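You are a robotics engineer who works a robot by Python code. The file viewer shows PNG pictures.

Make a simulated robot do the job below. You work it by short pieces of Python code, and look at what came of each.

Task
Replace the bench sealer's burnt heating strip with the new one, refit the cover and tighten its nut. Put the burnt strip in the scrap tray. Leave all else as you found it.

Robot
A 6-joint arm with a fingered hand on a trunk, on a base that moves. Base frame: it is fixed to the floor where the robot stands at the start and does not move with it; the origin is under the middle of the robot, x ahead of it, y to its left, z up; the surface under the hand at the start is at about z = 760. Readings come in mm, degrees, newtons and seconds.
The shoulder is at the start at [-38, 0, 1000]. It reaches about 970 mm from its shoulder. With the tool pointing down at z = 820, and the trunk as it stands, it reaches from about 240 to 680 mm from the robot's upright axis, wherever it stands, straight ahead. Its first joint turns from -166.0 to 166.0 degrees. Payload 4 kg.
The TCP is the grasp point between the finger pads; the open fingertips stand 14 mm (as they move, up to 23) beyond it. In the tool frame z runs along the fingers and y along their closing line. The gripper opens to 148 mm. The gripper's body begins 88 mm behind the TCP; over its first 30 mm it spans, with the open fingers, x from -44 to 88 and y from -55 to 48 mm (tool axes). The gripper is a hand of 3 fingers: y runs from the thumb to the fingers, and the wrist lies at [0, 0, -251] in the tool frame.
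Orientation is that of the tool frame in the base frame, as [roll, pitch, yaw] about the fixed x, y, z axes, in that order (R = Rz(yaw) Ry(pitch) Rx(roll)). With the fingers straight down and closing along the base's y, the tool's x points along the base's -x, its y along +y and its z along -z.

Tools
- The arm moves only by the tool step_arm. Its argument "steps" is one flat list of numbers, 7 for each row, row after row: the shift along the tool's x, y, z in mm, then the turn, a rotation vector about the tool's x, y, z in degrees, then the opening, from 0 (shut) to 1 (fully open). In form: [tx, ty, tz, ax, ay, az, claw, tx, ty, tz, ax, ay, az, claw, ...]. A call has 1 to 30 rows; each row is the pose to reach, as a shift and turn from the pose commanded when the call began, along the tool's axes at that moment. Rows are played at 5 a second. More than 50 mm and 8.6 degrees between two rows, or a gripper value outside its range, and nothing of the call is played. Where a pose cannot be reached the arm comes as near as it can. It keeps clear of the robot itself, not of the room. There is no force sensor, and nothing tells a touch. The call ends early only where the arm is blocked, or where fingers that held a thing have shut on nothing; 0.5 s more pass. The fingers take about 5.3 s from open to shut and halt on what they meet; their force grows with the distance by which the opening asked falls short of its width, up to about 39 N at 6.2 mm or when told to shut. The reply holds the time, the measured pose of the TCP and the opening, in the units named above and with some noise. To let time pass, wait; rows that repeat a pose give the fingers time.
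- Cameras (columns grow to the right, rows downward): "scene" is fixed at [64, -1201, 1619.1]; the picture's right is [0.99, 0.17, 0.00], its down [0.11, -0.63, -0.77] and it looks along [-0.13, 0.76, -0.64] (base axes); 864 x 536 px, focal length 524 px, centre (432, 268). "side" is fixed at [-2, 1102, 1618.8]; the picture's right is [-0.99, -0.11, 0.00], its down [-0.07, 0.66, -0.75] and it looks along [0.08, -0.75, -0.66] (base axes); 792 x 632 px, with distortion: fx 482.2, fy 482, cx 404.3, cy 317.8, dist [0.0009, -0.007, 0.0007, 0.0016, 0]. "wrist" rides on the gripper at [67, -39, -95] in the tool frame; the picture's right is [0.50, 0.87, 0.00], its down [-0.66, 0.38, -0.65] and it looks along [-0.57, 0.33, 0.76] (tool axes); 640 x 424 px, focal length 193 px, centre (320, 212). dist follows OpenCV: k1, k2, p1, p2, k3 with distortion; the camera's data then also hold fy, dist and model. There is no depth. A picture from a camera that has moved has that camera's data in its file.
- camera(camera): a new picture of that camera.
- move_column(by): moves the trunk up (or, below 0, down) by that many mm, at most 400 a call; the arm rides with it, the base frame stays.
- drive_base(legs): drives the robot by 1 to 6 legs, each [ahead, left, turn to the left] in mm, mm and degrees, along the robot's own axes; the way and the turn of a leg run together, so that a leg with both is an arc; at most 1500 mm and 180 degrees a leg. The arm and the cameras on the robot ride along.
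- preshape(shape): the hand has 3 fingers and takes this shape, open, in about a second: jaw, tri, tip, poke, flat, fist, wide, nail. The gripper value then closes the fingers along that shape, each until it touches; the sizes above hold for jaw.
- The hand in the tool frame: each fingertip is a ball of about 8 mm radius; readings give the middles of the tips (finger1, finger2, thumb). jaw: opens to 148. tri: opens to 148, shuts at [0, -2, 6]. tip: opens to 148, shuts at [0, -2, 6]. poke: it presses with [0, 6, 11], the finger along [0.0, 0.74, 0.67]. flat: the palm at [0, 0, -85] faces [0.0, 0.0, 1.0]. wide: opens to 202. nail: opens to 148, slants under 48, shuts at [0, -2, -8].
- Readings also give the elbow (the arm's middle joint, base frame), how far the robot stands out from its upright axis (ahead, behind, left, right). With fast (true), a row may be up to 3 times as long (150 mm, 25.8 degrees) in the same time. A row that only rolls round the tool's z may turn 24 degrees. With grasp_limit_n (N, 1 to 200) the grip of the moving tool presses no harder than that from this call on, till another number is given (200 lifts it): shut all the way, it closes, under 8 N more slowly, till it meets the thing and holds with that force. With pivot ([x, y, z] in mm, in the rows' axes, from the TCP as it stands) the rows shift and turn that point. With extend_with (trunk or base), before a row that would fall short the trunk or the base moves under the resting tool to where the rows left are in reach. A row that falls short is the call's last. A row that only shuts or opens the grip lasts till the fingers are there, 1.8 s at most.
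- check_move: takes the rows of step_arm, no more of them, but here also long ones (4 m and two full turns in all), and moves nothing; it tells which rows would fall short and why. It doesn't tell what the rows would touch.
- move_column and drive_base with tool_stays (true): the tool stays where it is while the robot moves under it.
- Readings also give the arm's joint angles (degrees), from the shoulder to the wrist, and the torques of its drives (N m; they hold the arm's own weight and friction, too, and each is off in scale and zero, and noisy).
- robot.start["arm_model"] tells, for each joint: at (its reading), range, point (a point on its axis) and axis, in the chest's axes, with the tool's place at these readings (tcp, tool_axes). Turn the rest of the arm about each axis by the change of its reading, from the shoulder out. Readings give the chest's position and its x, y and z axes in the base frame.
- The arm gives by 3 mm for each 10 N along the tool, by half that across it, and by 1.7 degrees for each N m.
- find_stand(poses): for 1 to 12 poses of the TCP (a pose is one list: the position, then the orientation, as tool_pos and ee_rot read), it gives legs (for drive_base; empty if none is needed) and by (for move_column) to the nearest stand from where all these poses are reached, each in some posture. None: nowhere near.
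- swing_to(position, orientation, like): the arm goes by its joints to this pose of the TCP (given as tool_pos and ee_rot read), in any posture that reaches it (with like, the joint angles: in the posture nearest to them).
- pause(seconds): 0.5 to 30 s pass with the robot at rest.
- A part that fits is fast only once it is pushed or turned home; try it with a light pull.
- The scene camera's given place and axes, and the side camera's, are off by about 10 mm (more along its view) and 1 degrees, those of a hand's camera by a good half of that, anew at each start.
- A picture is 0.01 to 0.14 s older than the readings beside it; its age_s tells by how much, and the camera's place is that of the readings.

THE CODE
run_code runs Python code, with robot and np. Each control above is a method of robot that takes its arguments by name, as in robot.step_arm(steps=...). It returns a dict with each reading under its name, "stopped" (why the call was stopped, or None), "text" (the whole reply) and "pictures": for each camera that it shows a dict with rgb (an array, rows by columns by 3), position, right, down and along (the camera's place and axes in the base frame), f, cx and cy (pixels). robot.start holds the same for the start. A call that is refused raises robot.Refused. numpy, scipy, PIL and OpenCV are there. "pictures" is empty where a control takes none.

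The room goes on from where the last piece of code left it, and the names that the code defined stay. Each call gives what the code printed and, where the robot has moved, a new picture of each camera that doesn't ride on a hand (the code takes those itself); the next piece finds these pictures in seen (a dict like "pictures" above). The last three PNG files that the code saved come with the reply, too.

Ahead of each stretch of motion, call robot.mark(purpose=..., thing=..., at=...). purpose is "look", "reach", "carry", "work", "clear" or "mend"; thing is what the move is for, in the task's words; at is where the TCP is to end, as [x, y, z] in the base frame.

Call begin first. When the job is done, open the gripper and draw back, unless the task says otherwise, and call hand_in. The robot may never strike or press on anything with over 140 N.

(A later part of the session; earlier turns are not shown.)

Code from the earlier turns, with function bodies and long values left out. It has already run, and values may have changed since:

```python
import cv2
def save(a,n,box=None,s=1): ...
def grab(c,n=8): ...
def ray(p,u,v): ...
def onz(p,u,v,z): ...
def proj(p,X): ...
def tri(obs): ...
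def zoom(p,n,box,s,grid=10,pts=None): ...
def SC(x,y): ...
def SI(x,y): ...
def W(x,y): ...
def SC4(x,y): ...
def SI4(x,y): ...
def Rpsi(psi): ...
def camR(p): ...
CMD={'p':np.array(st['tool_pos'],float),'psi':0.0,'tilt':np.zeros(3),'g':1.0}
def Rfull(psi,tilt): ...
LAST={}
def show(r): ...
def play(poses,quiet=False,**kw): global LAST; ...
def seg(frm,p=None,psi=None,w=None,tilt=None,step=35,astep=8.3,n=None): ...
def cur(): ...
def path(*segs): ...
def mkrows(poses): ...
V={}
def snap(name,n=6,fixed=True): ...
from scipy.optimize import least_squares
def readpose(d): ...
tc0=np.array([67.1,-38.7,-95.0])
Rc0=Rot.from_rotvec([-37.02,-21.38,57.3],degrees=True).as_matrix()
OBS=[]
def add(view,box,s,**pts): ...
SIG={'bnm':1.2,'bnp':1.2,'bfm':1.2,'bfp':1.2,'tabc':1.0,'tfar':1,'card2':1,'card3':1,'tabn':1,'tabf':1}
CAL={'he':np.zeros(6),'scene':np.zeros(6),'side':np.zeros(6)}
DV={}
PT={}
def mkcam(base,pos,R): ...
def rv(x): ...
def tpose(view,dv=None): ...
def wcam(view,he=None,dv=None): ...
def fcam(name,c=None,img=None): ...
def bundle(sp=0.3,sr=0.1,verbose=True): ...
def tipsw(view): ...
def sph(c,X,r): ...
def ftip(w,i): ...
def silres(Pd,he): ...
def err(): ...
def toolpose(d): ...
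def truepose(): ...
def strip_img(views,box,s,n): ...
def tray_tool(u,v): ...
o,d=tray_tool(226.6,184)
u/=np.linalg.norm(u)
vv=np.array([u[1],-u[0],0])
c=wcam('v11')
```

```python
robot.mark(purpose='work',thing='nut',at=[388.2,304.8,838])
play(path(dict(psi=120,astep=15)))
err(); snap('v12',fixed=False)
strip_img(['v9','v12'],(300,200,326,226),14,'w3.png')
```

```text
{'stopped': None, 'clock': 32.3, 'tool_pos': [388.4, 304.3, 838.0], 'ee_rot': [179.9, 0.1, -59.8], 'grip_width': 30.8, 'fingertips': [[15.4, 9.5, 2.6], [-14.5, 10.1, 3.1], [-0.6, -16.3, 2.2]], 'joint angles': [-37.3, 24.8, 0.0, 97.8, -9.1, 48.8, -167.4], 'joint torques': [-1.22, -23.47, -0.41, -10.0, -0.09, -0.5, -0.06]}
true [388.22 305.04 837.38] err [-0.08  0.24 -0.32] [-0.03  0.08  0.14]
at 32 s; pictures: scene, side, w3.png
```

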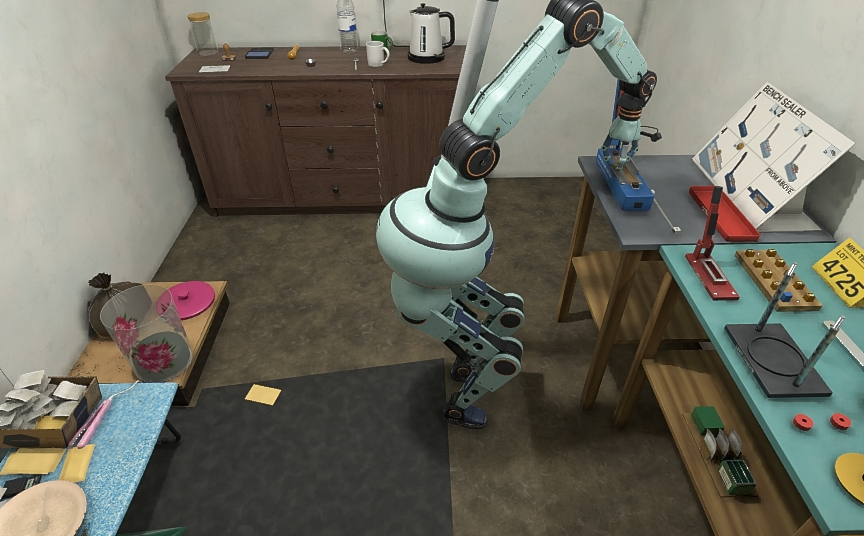

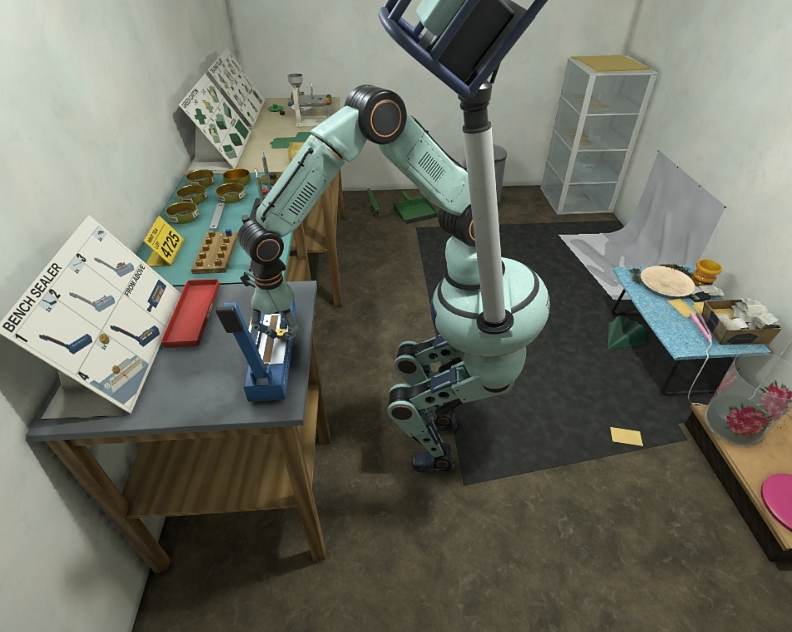

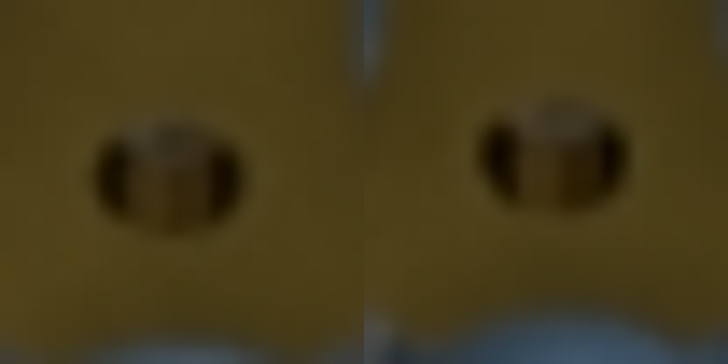

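```python
play(path(dict(w=42,n=1),dict(p=CMD['p']+[0,0,4],n=1)))
snap('v13',fixed=False)
zoom(V['v13']['wrist'],'w3.png',(200,110,430,270),6,10)
```

```text
{'stopped': None, 'clock': 33.8, 'tool_pos': [387.7, 304.7, 841.7], 'ee_rot': [-180.0, 0.0, -59.9], 'grip_width': 42.3, 'fingertips': [[24.2, 14.2, 6.7], [-23.9, 13.8, 6.0], [0.7, -27.7, 4.6]], 'joint angles': [-37.3, 24.5, 0.0, 97.6, -9.1, 49.2, -167.3], 'joint torques': [-1.17, -22.87, -0.14, -8.59, 0.06, -0.09, -0.05]}
at 34 s; pictures: scene, side, w3.png
```

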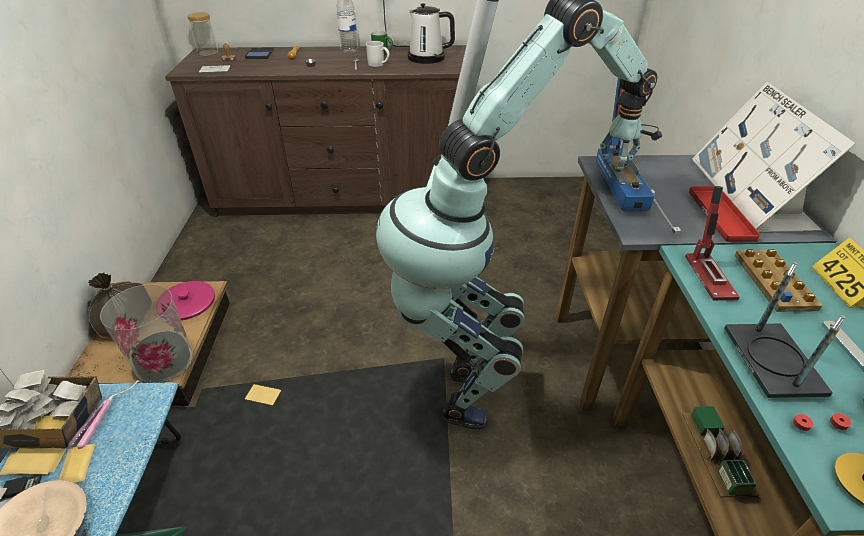

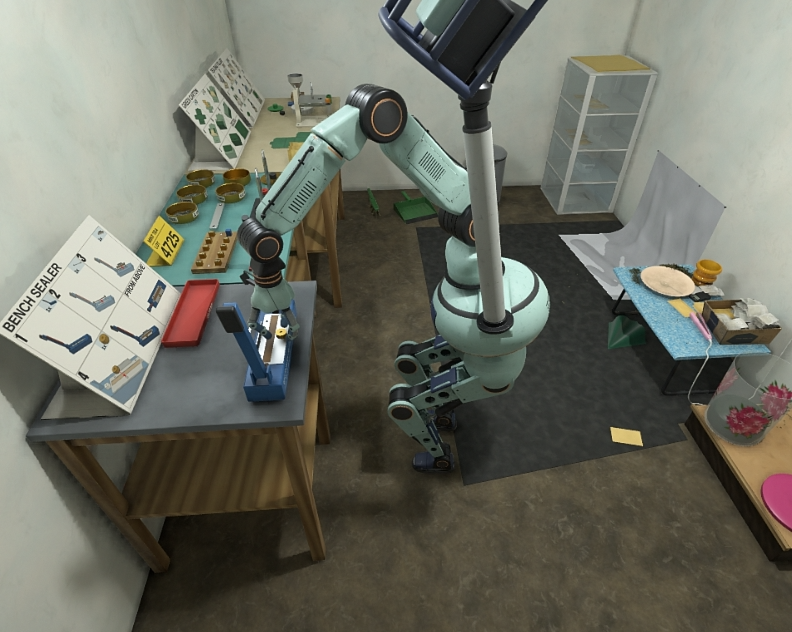

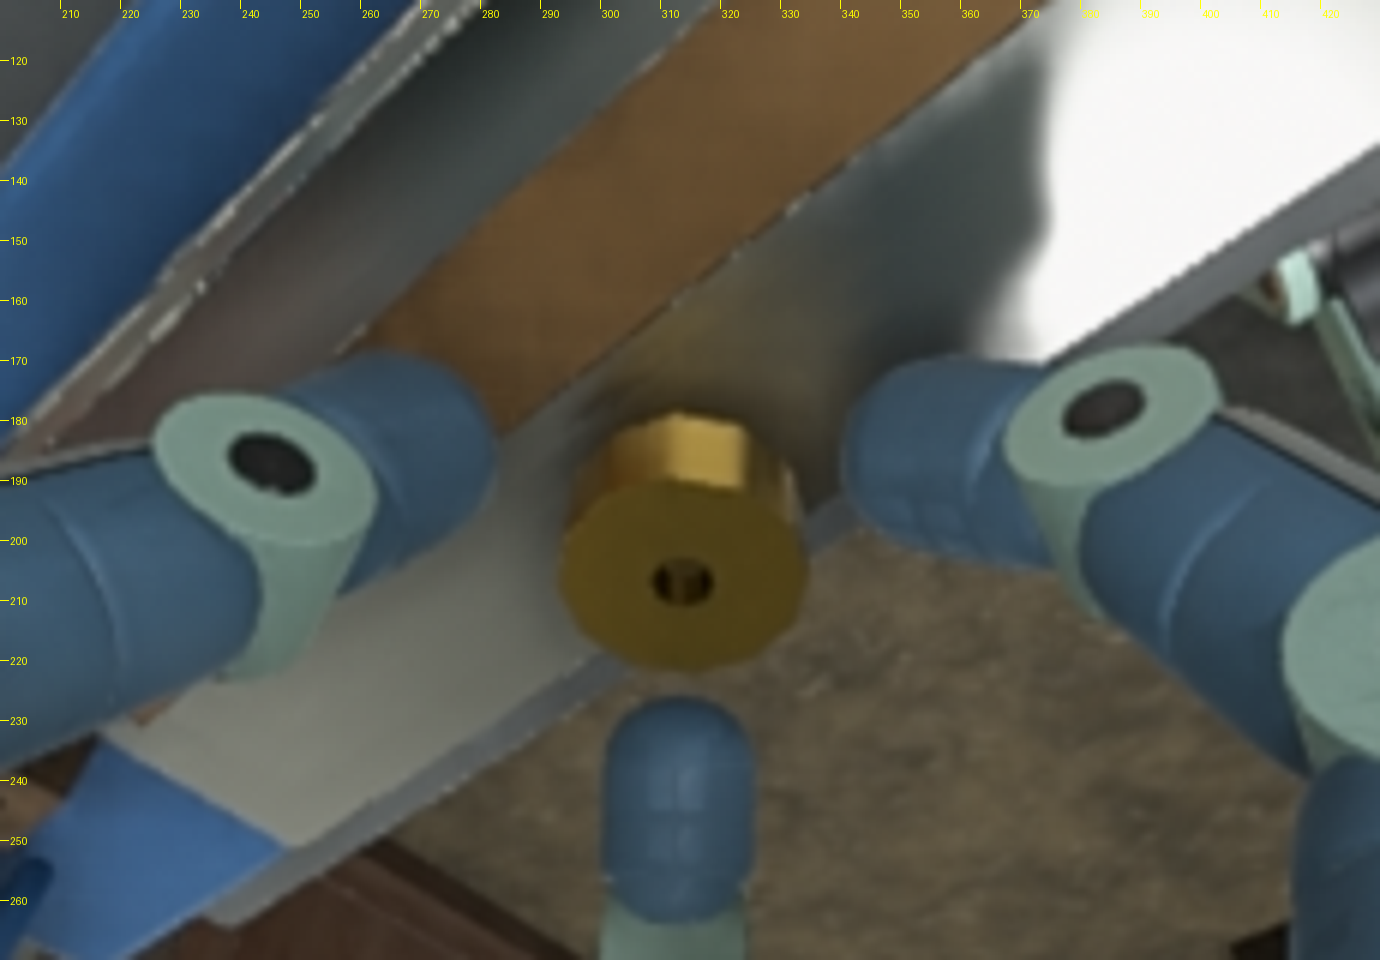

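```python
robot.mark(purpose='work',thing='nut',at=[388.2,304.8,840])
play(path(dict(psi=-215,astep=22.5),dict(p=[388.3,304.8,835.8],n=2),dict(w=0,n=1)))
err(); snap('v14',fixed=False)
play(path(dict(p=CMD['p']+[0,0,3.2],psi=-190),dict(psi=-45,astep=15)))
err(); snap('v15',fixed=False)
strip_img(['v10','v14','v15'],(285,170,340,240),7,'w3.png')
c=wcam('v15')
zoom(c,'w2.png',(0,0,640,424),2,50,[proj(c,PT[k]) for k in PT])
```

```text
{'stopped': None, 'clock': 39.8, 'tool_pos': [388.4, 304.4, 835.3], 'ee_rot': [-180.0, 0.3, -35.0], 'grip_width': 22.9, 'fingertips': [[16.2, 9.3, 5.4], [-15.1, 8.8, 4.8], [-0.1, -16.3, 5.0]], 'joint angles': [-37.2, 25.0, 0.0, 97.9, -8.7, 48.6, 167.3], 'joint torques': [-1.62, -26.2, -0.14, -10.31, 0.16, -0.37, -0.08]}
true [388.35 304.59 836.01] err [ 0.05 -0.21  0.21] [0.04 0.28 0.03]
{'stopped': None, 'clock': 43.1, 'tool_pos': [387.8, 304.6, 836.5], 'ee_rot': [-180.0, 0.2, 135.3], 'grip_width': 22.5, 'fingertips': [[15.6, 7.7, 5.2], [-14.0, 9.0, 5.0], [-0.1, -16.3, 5.0]], 'joint angles': [-37.3, 24.7, 0.0, 98.1, -9.4, 48.6, -2.3], 'joint torques': [-2.79, -29.58, -0.13, -14.2, 0.5, -1.19, -0.06]}
true [388.16 304.05 836.27] err [-0.14 -0.75 -2.73] [-0.21 -0.13  0.33]
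at 43 s; pictures: scene, side, w3.png, w2.png
```

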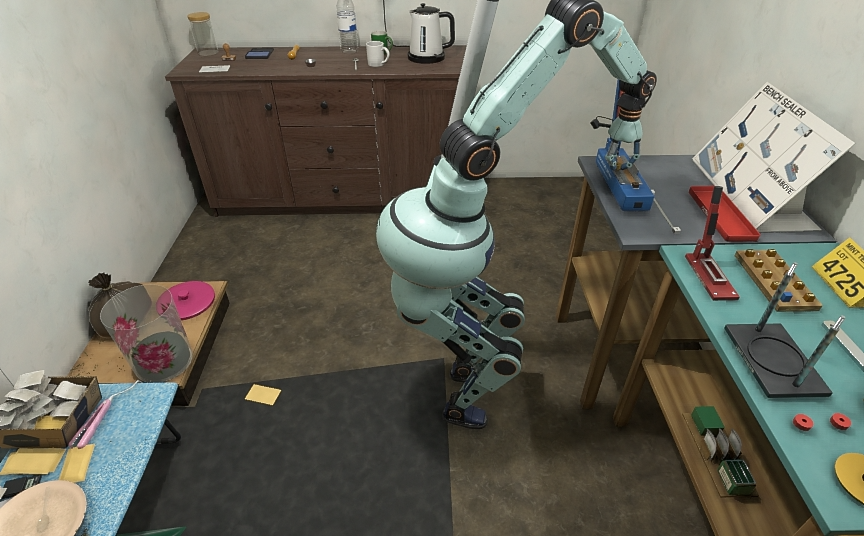

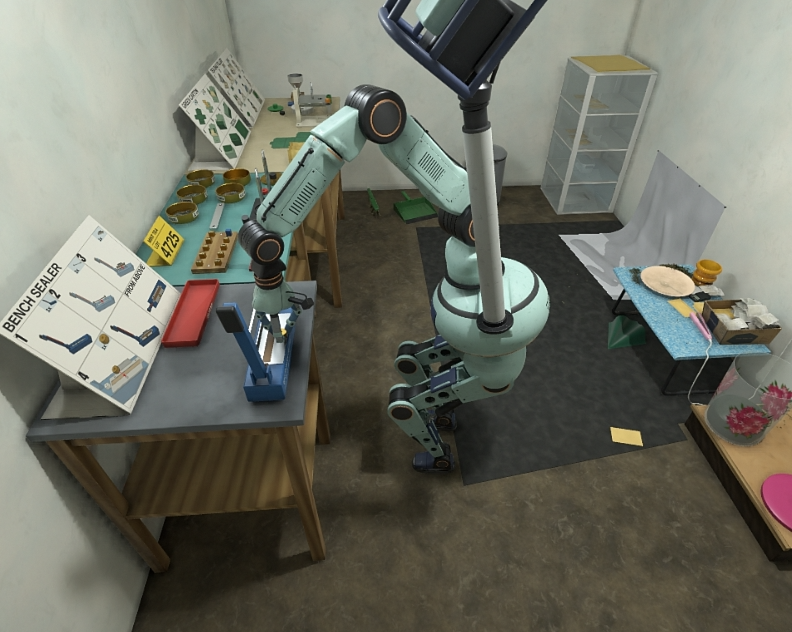

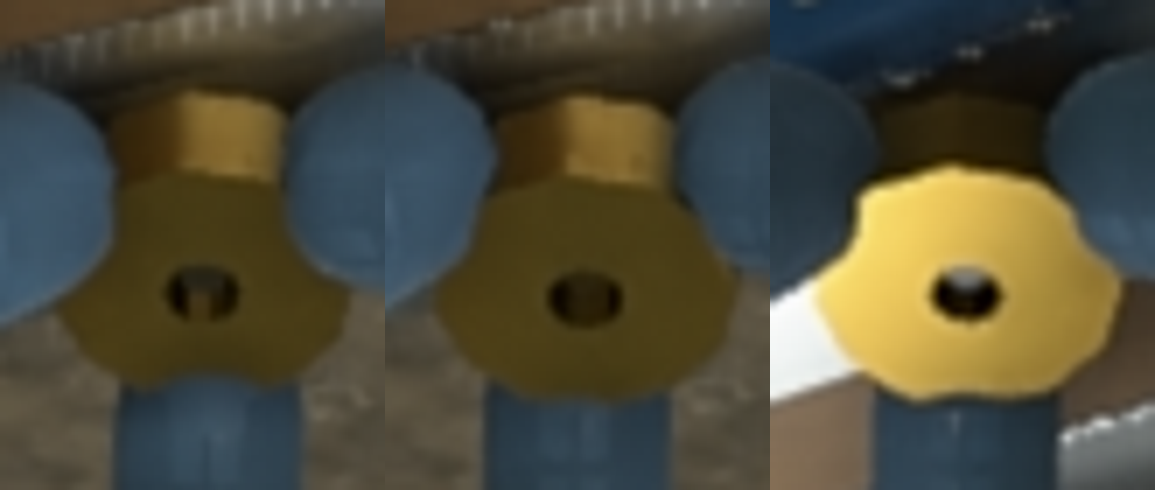

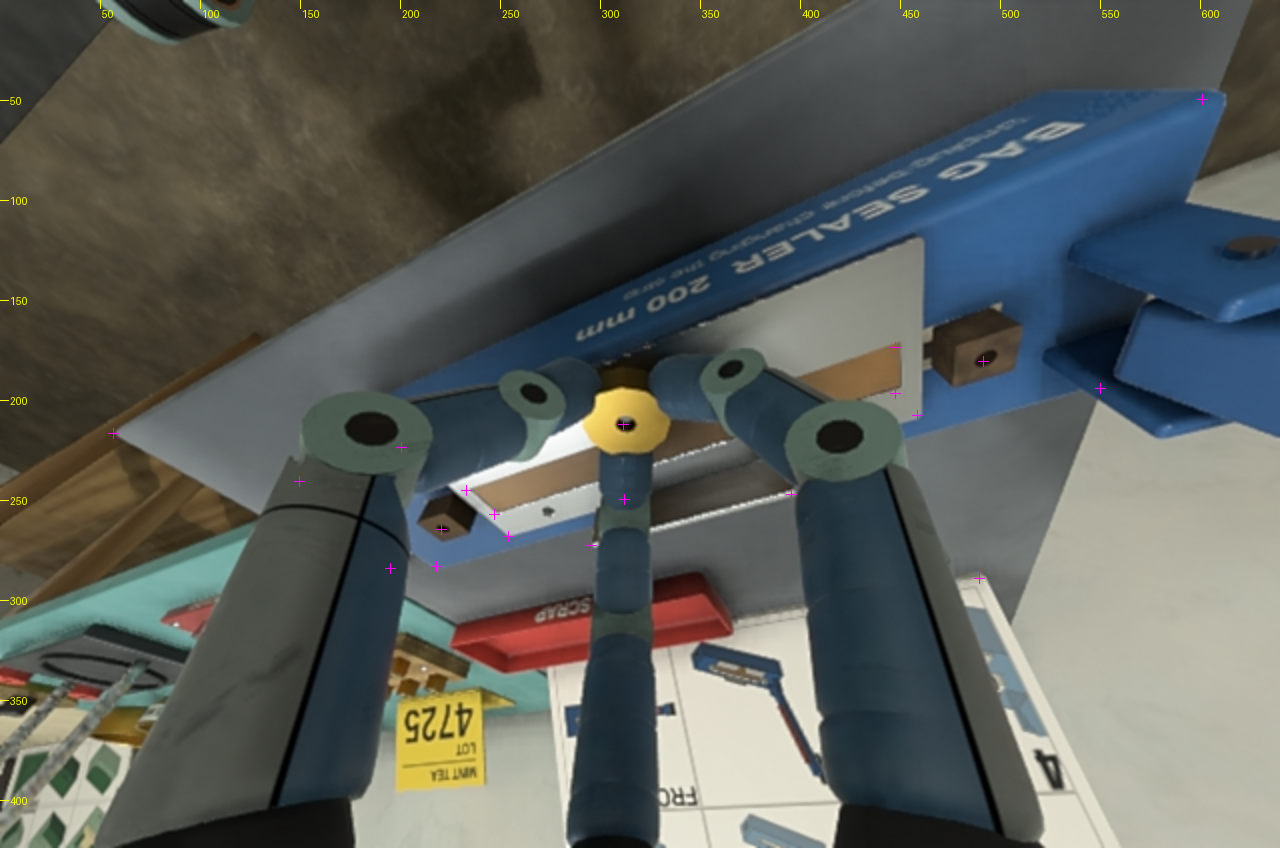

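```python
play(path(dict(psi=120,astep=15)))
err(); snap('v16',fixed=False)
strip_img(['v12','v15','v16'],(285,170,340,240),7,'w3.png')
```

```text
{'stopped': None, 'clock': 45.6, 'tool_pos': [388.1, 305.0, 837.0], 'ee_rot': [179.7, 0.0, -59.9], 'grip_width': 22.4, 'fingertips': [[14.3, 9.2, 4.6], [-14.1, 7.9, 4.5], [-0.1, -16.3, 5.0]], 'joint angles': [-37.2, 25.0, 0.0, 97.6, -9.0, 49.1, -167.4], 'joint torques': [-1.38, -28.58, -0.2, -13.09, -0.1, -0.65, -0.03]}
true [388.26 304.61 836.65] err [-0.04 -0.19 -2.35] [-0.22  0.21  0.08]
at 46 s; pictures: scene, side, w3.png
```

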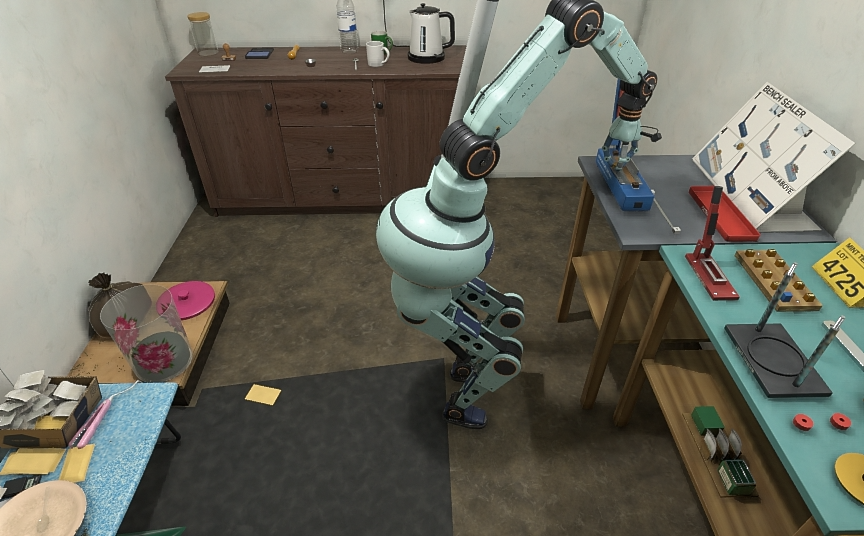

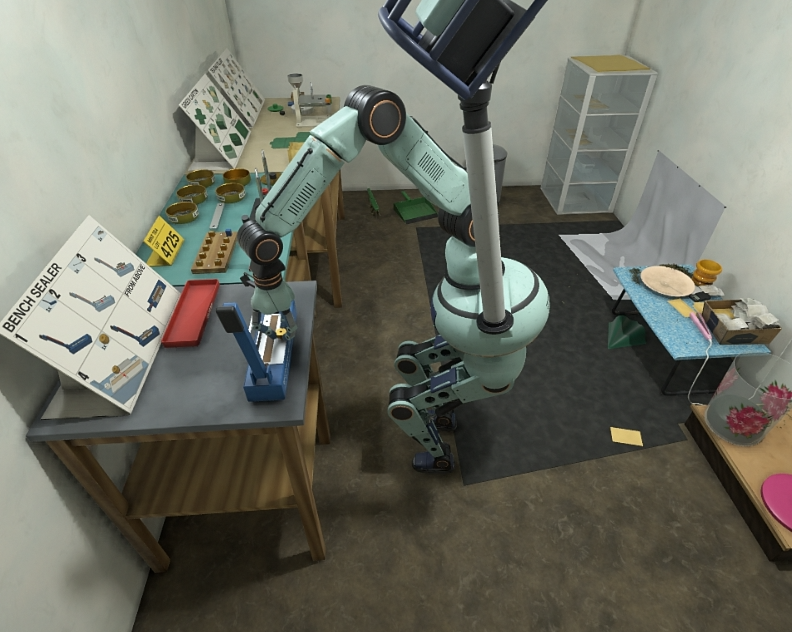

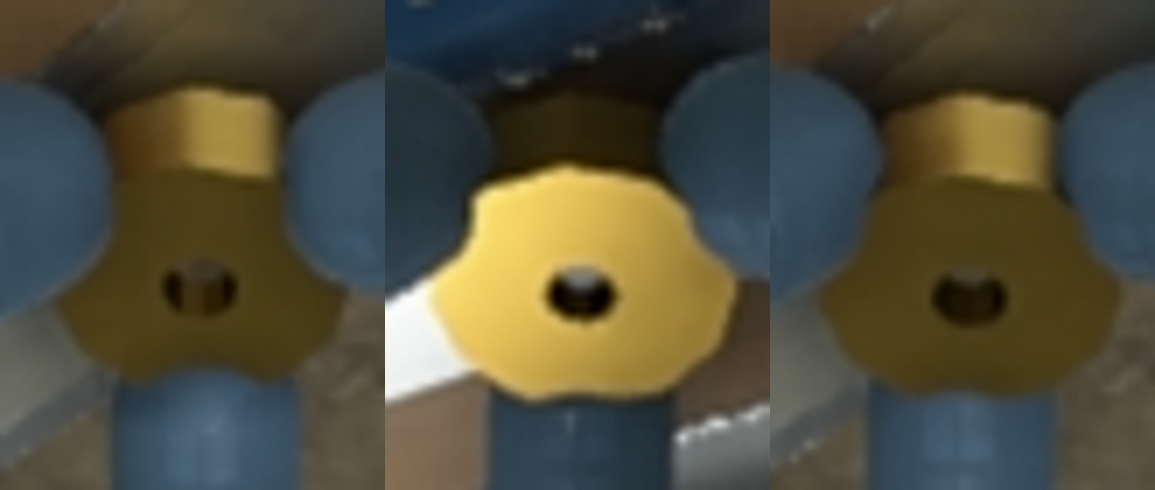

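```python
zoom(V['v7']['wrist'],'w1.png',(30,85,270,255),6,10)
zoom(V['v15']['wrist'],'w2.png',(380,30,630,260),5,10)
zoom(V['v16']['wrist'],'w3.png',(280,0,530,130),6,10)
```

```text
at 46 s; pictures: w1.png, w2.png, w3.png
```

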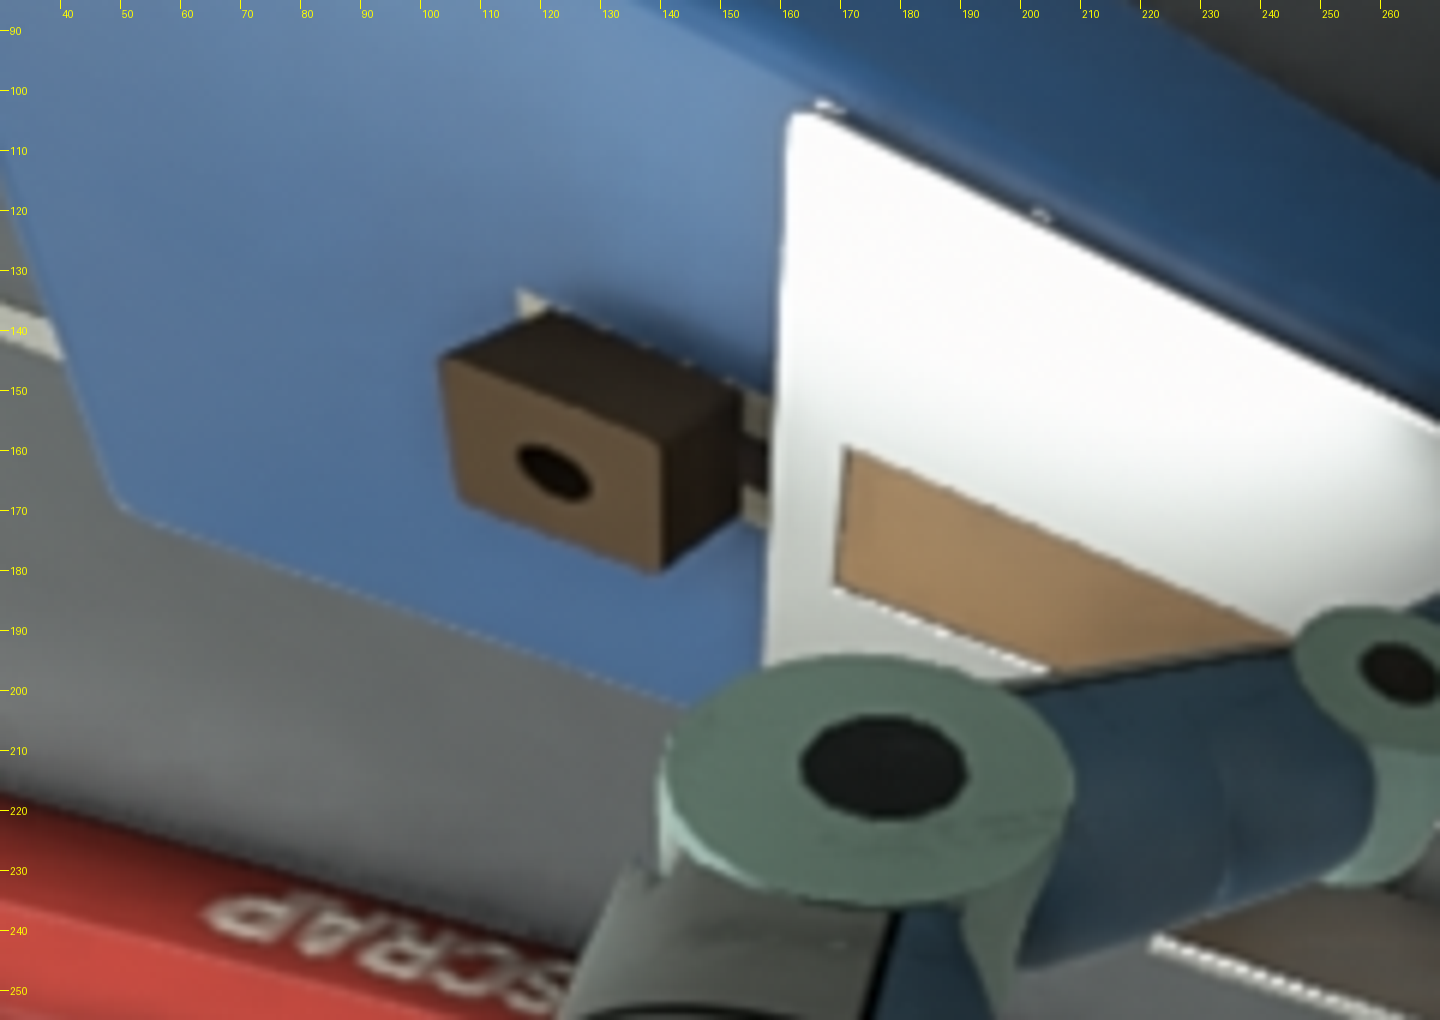

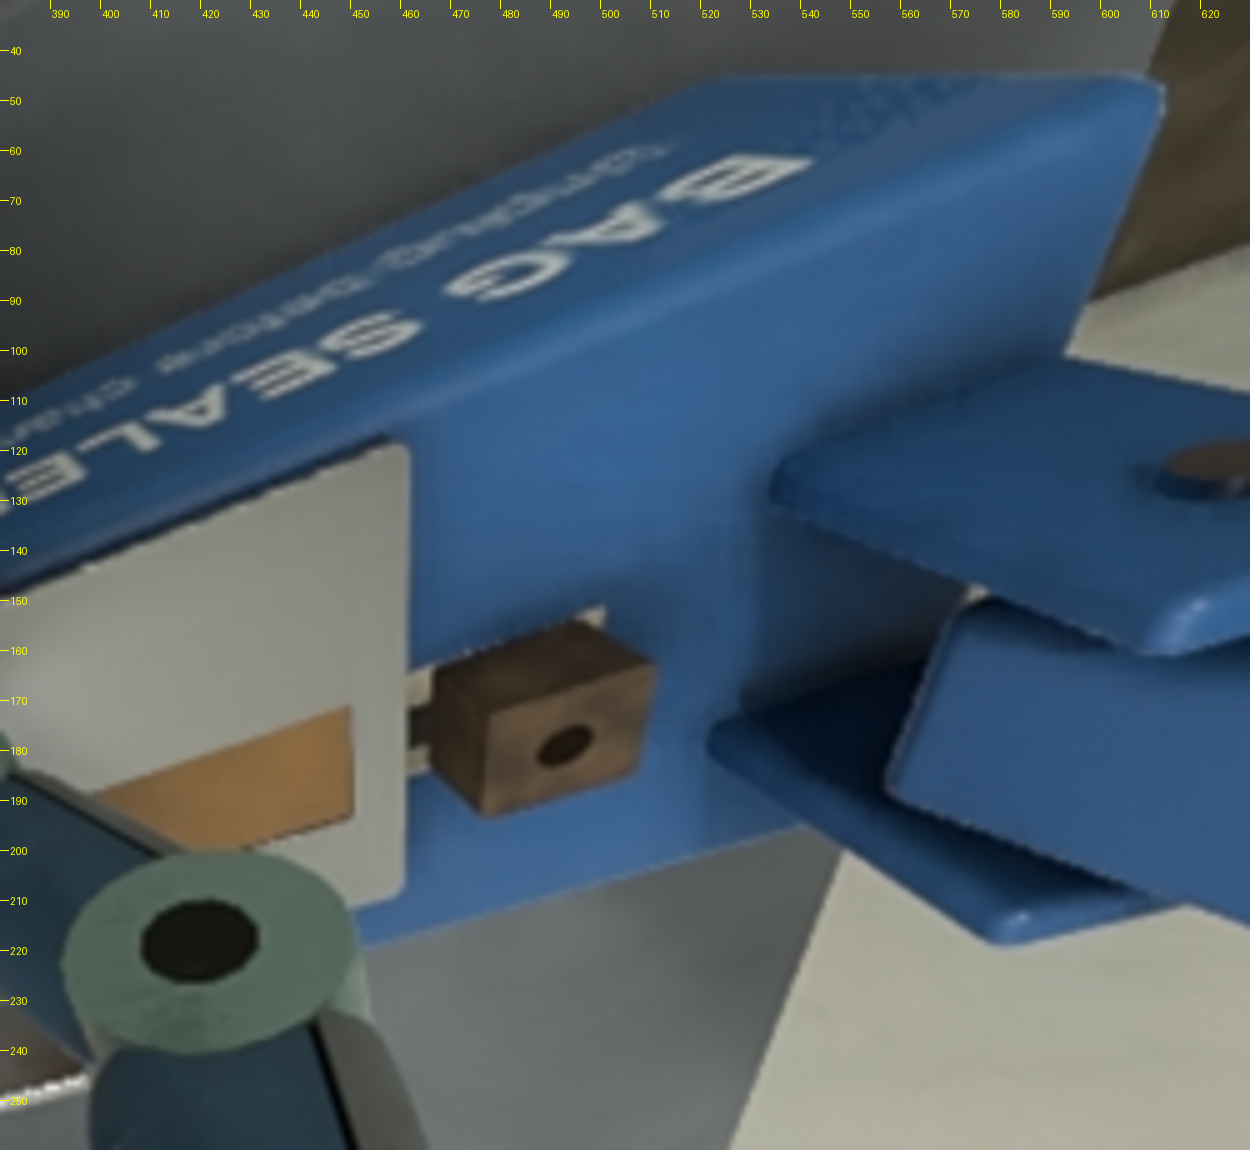

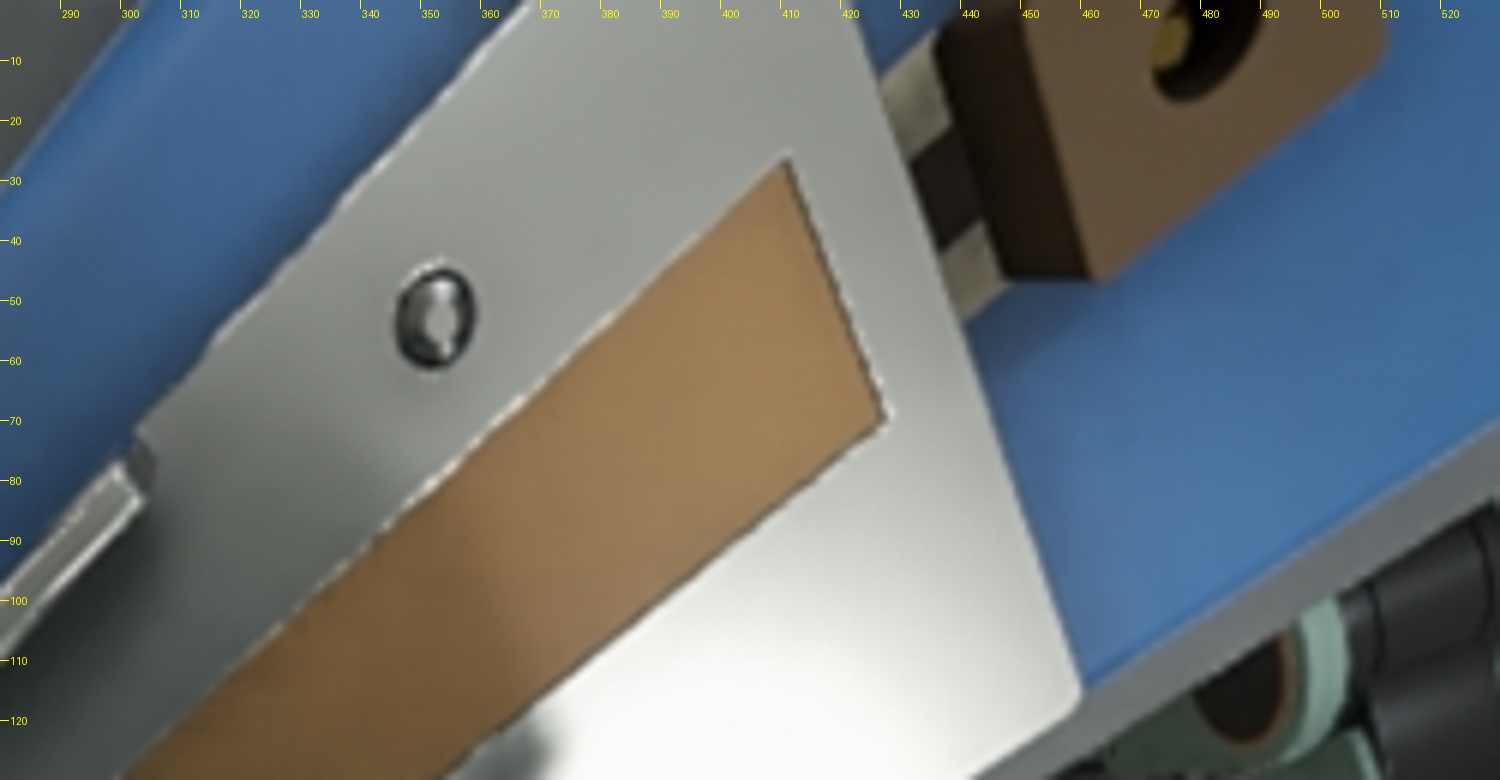

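```python
zoom(V['v7']['wrist'],'w1.png',(290,180,520,300),6,10)
zoom(V['v15']['wrist'],'w2.png',(190,190,350,300),8,10)
strip_img(['v8','v9','v12','v16'],(300,200,326,226),14,'w3.png')
```

```text
at 46 s; pictures: w1.png, w2.png, w3.png
```

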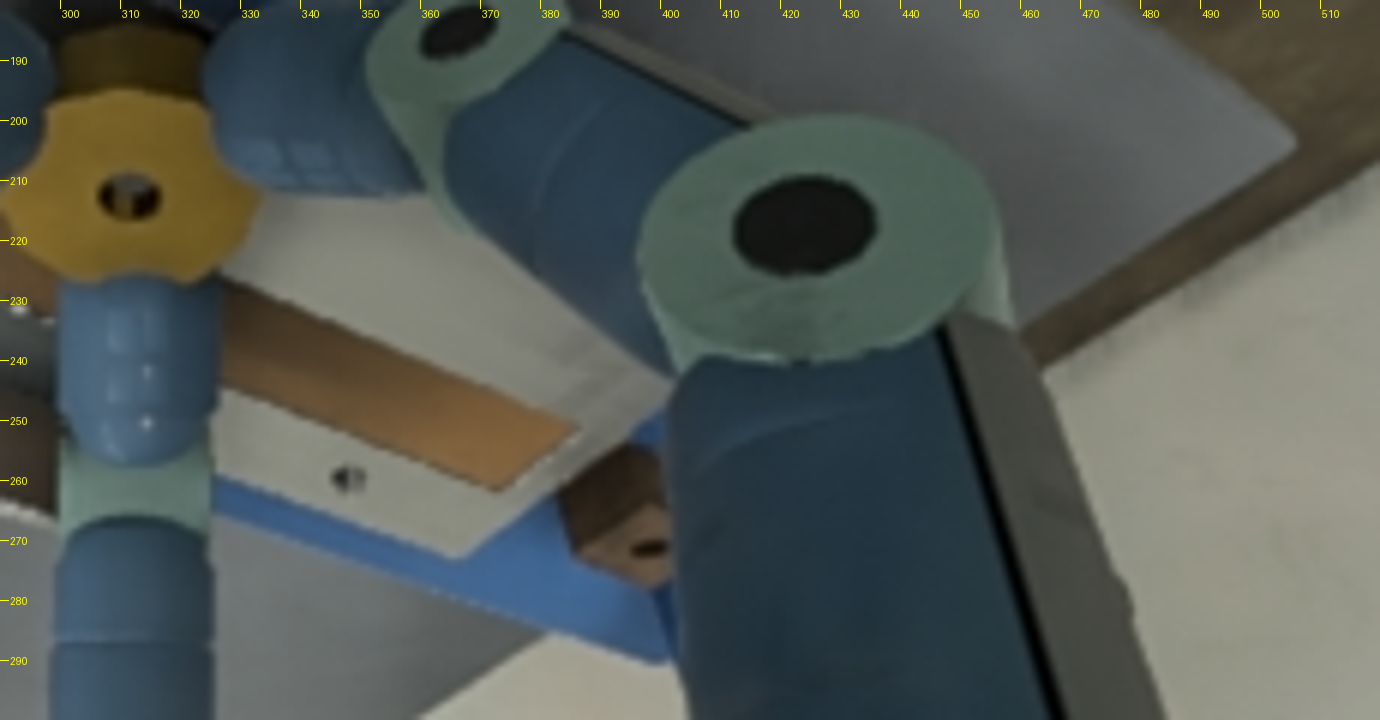

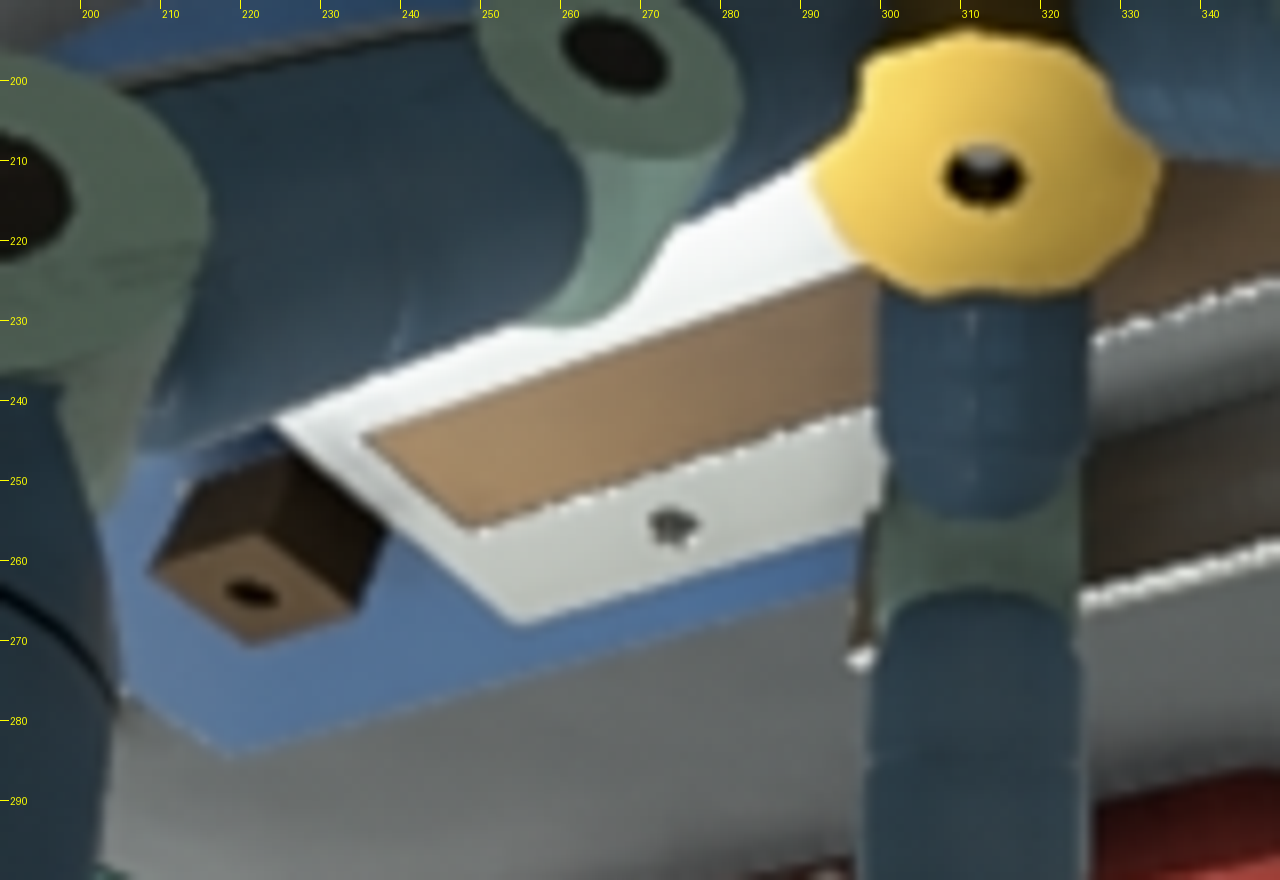

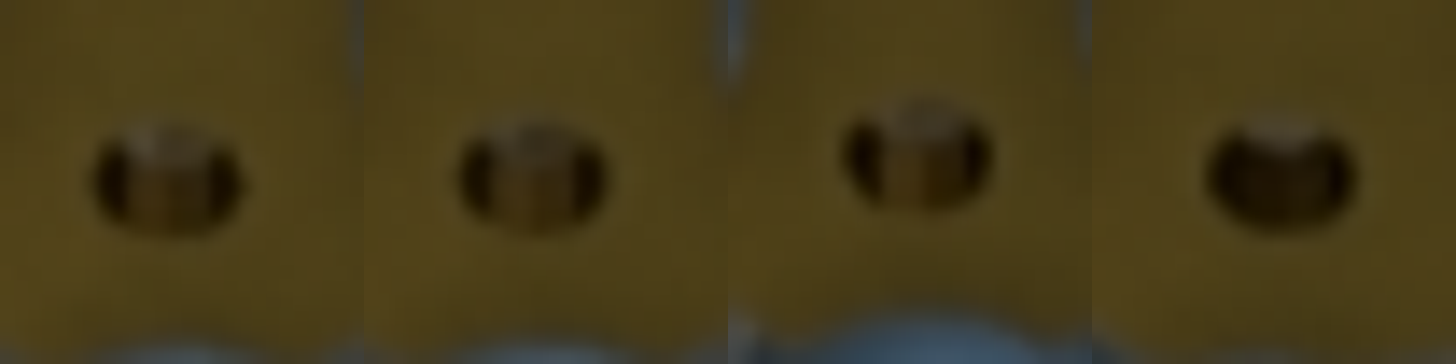

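```python
OBS[:]=[o for o in OBS if not(o[0]=='side' and o[1] in('tfm','tfp','tnm','tnp'))]
add('v6',(280,0),6,tfm=(556,173),tfp=(835,205),cfp=(1131,108),hB=(812,601),tabf=(884,959))
add('v6',(260,190),8,oldA=(588,782),newA=(837,906),tnm=(532,633),tnp=(684,638),cnp=(815,675),cnm=(275,645),tabc=(104,920),hA=(790,533),tabn=(950,568))
add('v7',(30,85),6,oldA=(555,473),cnm=(789,101),tnm=(845,446),tnp=(834,587),bnp=(119,510),tabn=(1152,941))
add('v7',(290,180),6,oldB=(650,549),tfm=(579,429),tfp=(500,492),cfp=(459,560),bfp=(657,666),tfar=(1299,144),hB=(348,478))
add('v15',(380,30),5,oldB=(565,746),tfm=(351,704),tfp=(353,818),cfm=(410,436),cfp=(404,894),bfm=(1160,84))
add('v15',(190,190),8,oldA=(252,594),tnm=(361,436),tnp=(472,531),cnp=(519,629),bnp=(232,757),hA=(673,524))
add('v16',(280,0),6,tnp=(787,155),tnm=(890,418),cnm=(1087,700),hA=(436,316),tabn=(130,480))
add('v4',(340,40),6,hA=(406,299)); add('v5',(340,40),6,hA=(439,322)); add('v4',(20,110),6,hB=(996,265))
add('v3',(270,20),6,hA=(612,290)); add('v3',(90,70),6,hB=(757,285)); add('v2',(220,0),5,hA=(657,505)); add('v1',(260,30),5,hA=(610,271))
SIG.update(hA=0.6,hB=0.6,tnm=0.5,tnp=0.5,tfm=0.5,tfp=0.5,oldA=0.25,oldB=0.25,newA=0.25,newB=0.25)
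bundle(sp=0.6,sr=0.12)
def nutz(view,u,v):
    o,d=ray(wcam(view),u,v); t=((PT['nut']-o)[:2]@d[:2])/(d[:2]@d[:2]); return o+d*t
print(nutz('v6',260+414/8,190+190/8),nutz('v7',290+129/6,180+197/6),nutz('v15',190+984/8,190+176/8),nutz('v16',300+(1282-1092)/14,200+175/14))
def stroke_out(z,name):
    play(path(dict(p=[388.3,304.8,z+0.5],n=1),dict(w=42,n=1),dict(p=[388.3,304.8,z+5],n=1)),quiet=True)
    rr=[np.hypot(*t[:2]) for t in LAST['fingertips']]; print('open radii',np.round(rr,1))
    assert min(rr)>25
    play(path(dict(psi=-215,astep=22.5),dict(p=[388.3,304.8,z],n=1),dict(w=0,n=1)))
    err()
    play(path(dict(p=CMD['p']+[0,0,3.2],psi=-199),dict(psi=-45,astep=20)))
    e,a=err(); snap(name+'a',fixed=False)
    return e
robot.mark(purpose='work',thing='nut',at=[388.2,304.8,840])
e=stroke_out(836.6,'v17')
strip_img(['v15','v17a'],(285,170,340,240),7,'w3.png')
```

```text
bfm [346.8 447.2 814.1] [0.9 2.1 2. ]
bfp [427.6 461.6 814.6] [0.8 1.7 1.4]
bnm [403.1 156.3 815.1] [0.6 0.9 1.1]
bnp [481.3 171.2 815.3] [0.9 0.8 1.1]
card2 [ 896.   137.7 1026.9] [3.  4.  3.1]
card3 [673.3 522.8 765.6] [2.9 3.3 3.5]
cfp [423.5 400.5 819.1] [0.5 0.5 0.8]
cnm [392.9 215.3 818.9] [0.3 0.3 0.7]
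cnp [456.4 228.  819.6] [0.3 0.4 0.7]
hA [442.7 253.3 819.3] [0.3 0.3 0.8]
hB [420.2 371.6 819.5] [0.5 0.4 0.8]
newA [538.1  74.9 771.8] [0.7 0.8 0.9]
newB [500.4 271.5 771.3] [0.5 0.5 1.1]
nut [388.1 304.2 835.6] [0.5 0.3 0.9]
oldA [433.2 210.8 827.8] [0.3 0.3 0.7]
oldB [395.9 407.9 827.5] [0.5 0.6 0.8]
tabc [388.1  -4.2 759.3] [1.  1.2 1.4]
tabf [431.2 352.8 837.6] [0.5 0.5 0.9]
tabn [446.  274.9 837.4] [0.3 0.3 0.8]
tfar [293.7 492.5 758.5] [1.2 2.2 1.8]
tfm [390.3 388.  819.2] [0.5 0.5 0.8]
tfp [408.1 391.5 819.3] [0.5 0.5 0.8]
tnm [421.2 226.8 819.4] [0.3 0.3 0.7]
tnp [438.9 230.2 819.2] [0.3 0.3 0.7]
he [-0.83  4.89  7.67  0.41  0.37 -0.59] [0.39 0.36 0.61 0.11 0.14 0.14] cost 37.782218293056474
[ 3.86 -4.49 -2.44 -0.03  0.08  0.37  7.54  7.5   3.21 -0.1   0.11  0.01]
scene rms 0.32 [] 
side rms 0.34 [] 
v0 rms 0.37 [] [-0.3   0.2   0.1   0.03  0.04  0.03]
v1 rms 0.29 [] [ 0.1   0.03  0.4  -0.02 -0.03 -0.02]
v2 rms 0.16 [] [ 0.09  0.45 -0.17  0.01  0.    0.05]
v3 rms 0.27 [] [ 0.4  -0.16  0.18 -0.01 -0.03  0.02]
v4 rms 0.24 [] [ 0.4  -0.14 -0.1   0.02 -0.01 -0.  ]
v5 rms 0.2 [] [-0.65 -0.06 -0.52  0.06 -0.01 -0.01]
v6 rms 0.22 [] [-0.34 -0.48 -0.21 -0.06 -0.02 -0.03]
v7 rms 0.31 [] [ 0.7   0.33  0.49  0.01 -0.01  0.  ]
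v15 rms 0.27 [] [-0.43 -0.22 -0.02  0.01  0.05 -0.01]
v16 rms 0.13 [] [ 0.    0.04 -0.15  0.01  0.   -0.01]
[388.00091212 304.19335857 835.90178207] [388.05931525 304.25372857 835.68720508] [388.08677776 304.20110032 836.302572  ] [387.90866989 303.9209959  837.35393624]
open radii [30.3 29.3 28.2]
{'stopped': None, 'clock': 53.6, 'tool_pos': [388.4, 305.3, 835.7], 'ee_rot': [-179.9, 0.2, -34.6], 'grip_width': 23.2, 'fingertips': [[14.7, 8.7, 4.8], [-14.4, 9.0, 3.8], [0.4, -16.2, 3.5]], 'joint angles': [-37.2, 24.8, 0.0, 98.1, -8.9, 48.3, 167.3], 'joint torques': [-0.43, -25.78, -0.11, -8.43, 0.03, 1.14, -0.06]}
true [388.53 305.44 835.48] err [ 0.23  0.64 -1.12] [0.17 0.03 0.36]
{'stopped': None, 'clock': 56.0, 'tool_pos': [387.0, 303.3, 837.2], 'ee_rot': [-179.8, 0.0, 135.3], 'grip_width': 22.9, 'fingertips': [[14.7, 8.0, 4.9], [-14.1, 8.9, 3.9], [0.4, -16.2, 3.5]], 'joint angles': [-37.2, 24.7, 0.0, 98.1, -9.1, 48.6, -2.5], 'joint torques': [-2.64, -30.69, 0.0, -15.53, 0.49, -1.77, -0.01]}
true [387.18 303.58 836.71] err [-1.12 -1.22 -3.09] [-0.09  0.18  0.31]
at 56 s; pictures: scene, side, w3.png
```

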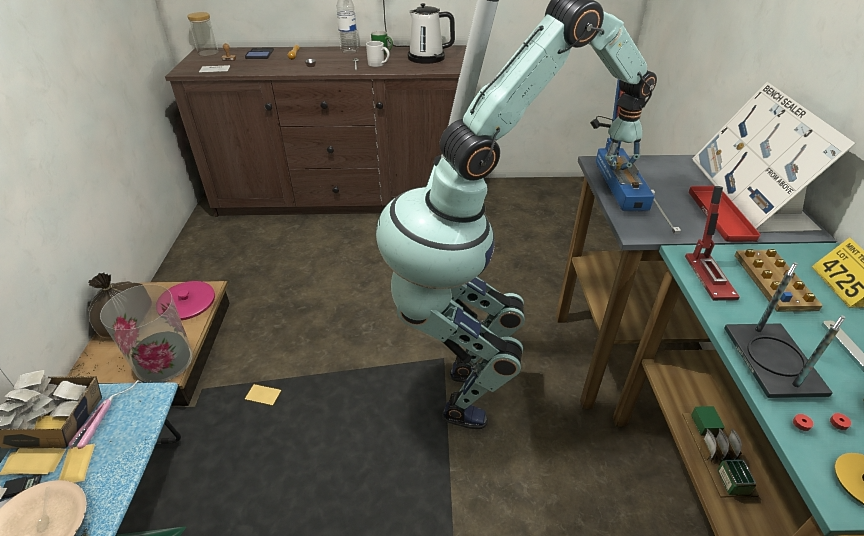

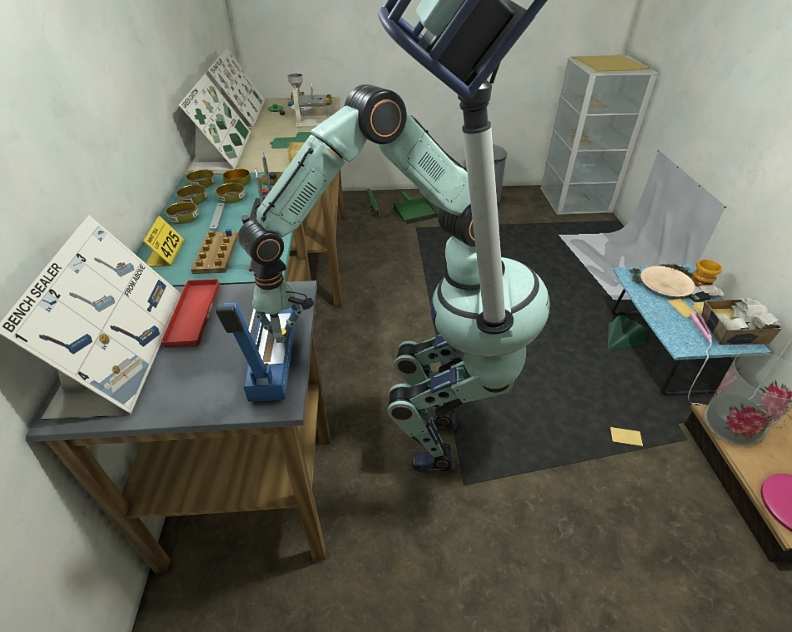

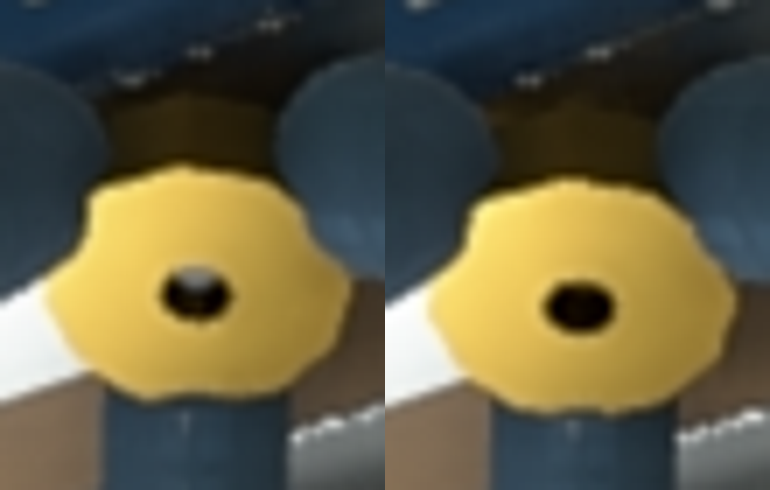

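```python
def gray(v): return cv2.cvtColor(V[v]['wrist']['rgb'],cv2.COLOR_RGB2GRAY)
def track(a,b,pts,win=15):
    p0=np.array(pts,np.float32).reshape(-1,1,2)-0.5
    p1,s,e=cv2.calcOpticalFlowPyrLK(gray(a),gray(b),p0,None,winSize=(win,win),maxLevel=1)
    return p1.reshape(-1,2)+0.5
def locate(view,obs,sp=0.6,sr=0.12,quiet=False):
    # obs: list of (name,u,v)
    X=np.array([PT[o[0]] for o in obs]);uv=np.array([o[1:] for o in obs]);sg=np.array([max(0.4,SIG.get(o[0],0.4)) for o in obs])
    f=lambda dv: np.concatenate([dv[:3]/sp,dv[3:]/sr,((proj(wcam(view,dv=dv),X)-uv)/sg[:,None]).ravel()])
    s=least_squares(f,np.zeros(6),loss='soft_l1',f_scale=2); DV[view]=s.x
    if not quiet: print(view,'dv',s.x.round(2),'tcp',tpose(view)[0].round(2),'res',dict(zip([o[0] for o in obs],(proj(wcam(view),X)-uv).round(1).tolist())))
def follow(a,b):
    ob=[o for o in OBS if o[0]==a and o[1] in PT]
    p1=track(a,b,[o[2:] for o in ob])
    locate(b,[(o[1],*q) for o,q in zip(ob,p1)])
follow('v15','v17a')
print(nutz('v17a',285+(580-385)/7,170+308/7))
zoom(V['v17a']['wrist'],'w2.png',(0,0,640,424),2,50)
```

```text
v17a dv [ 0.08  0.35 -0.31  0.01  0.03 -0.02] tcp [387.25 303.94 836.4 ] res {'oldB': [0.2, 0.0], 'tfm': [-0.3, 0.1], 'tfp': [0.7, 0.2], 'cfp': [-0.3, -0.2], 'bfm': [-0.4, 0.4], 'oldA': [0.1, -0.2], 'tnm': [-0.1, 0.4], 'tnp': [-0.3, 0.3], 'cnp': [0.2, -0.4], 'bnp': [-1.4, -0.6], 'hA': [0.2, -0.0]}
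[388.06640053 304.13654097 837.71121016]
at 56 s; pictures: w2.png
```

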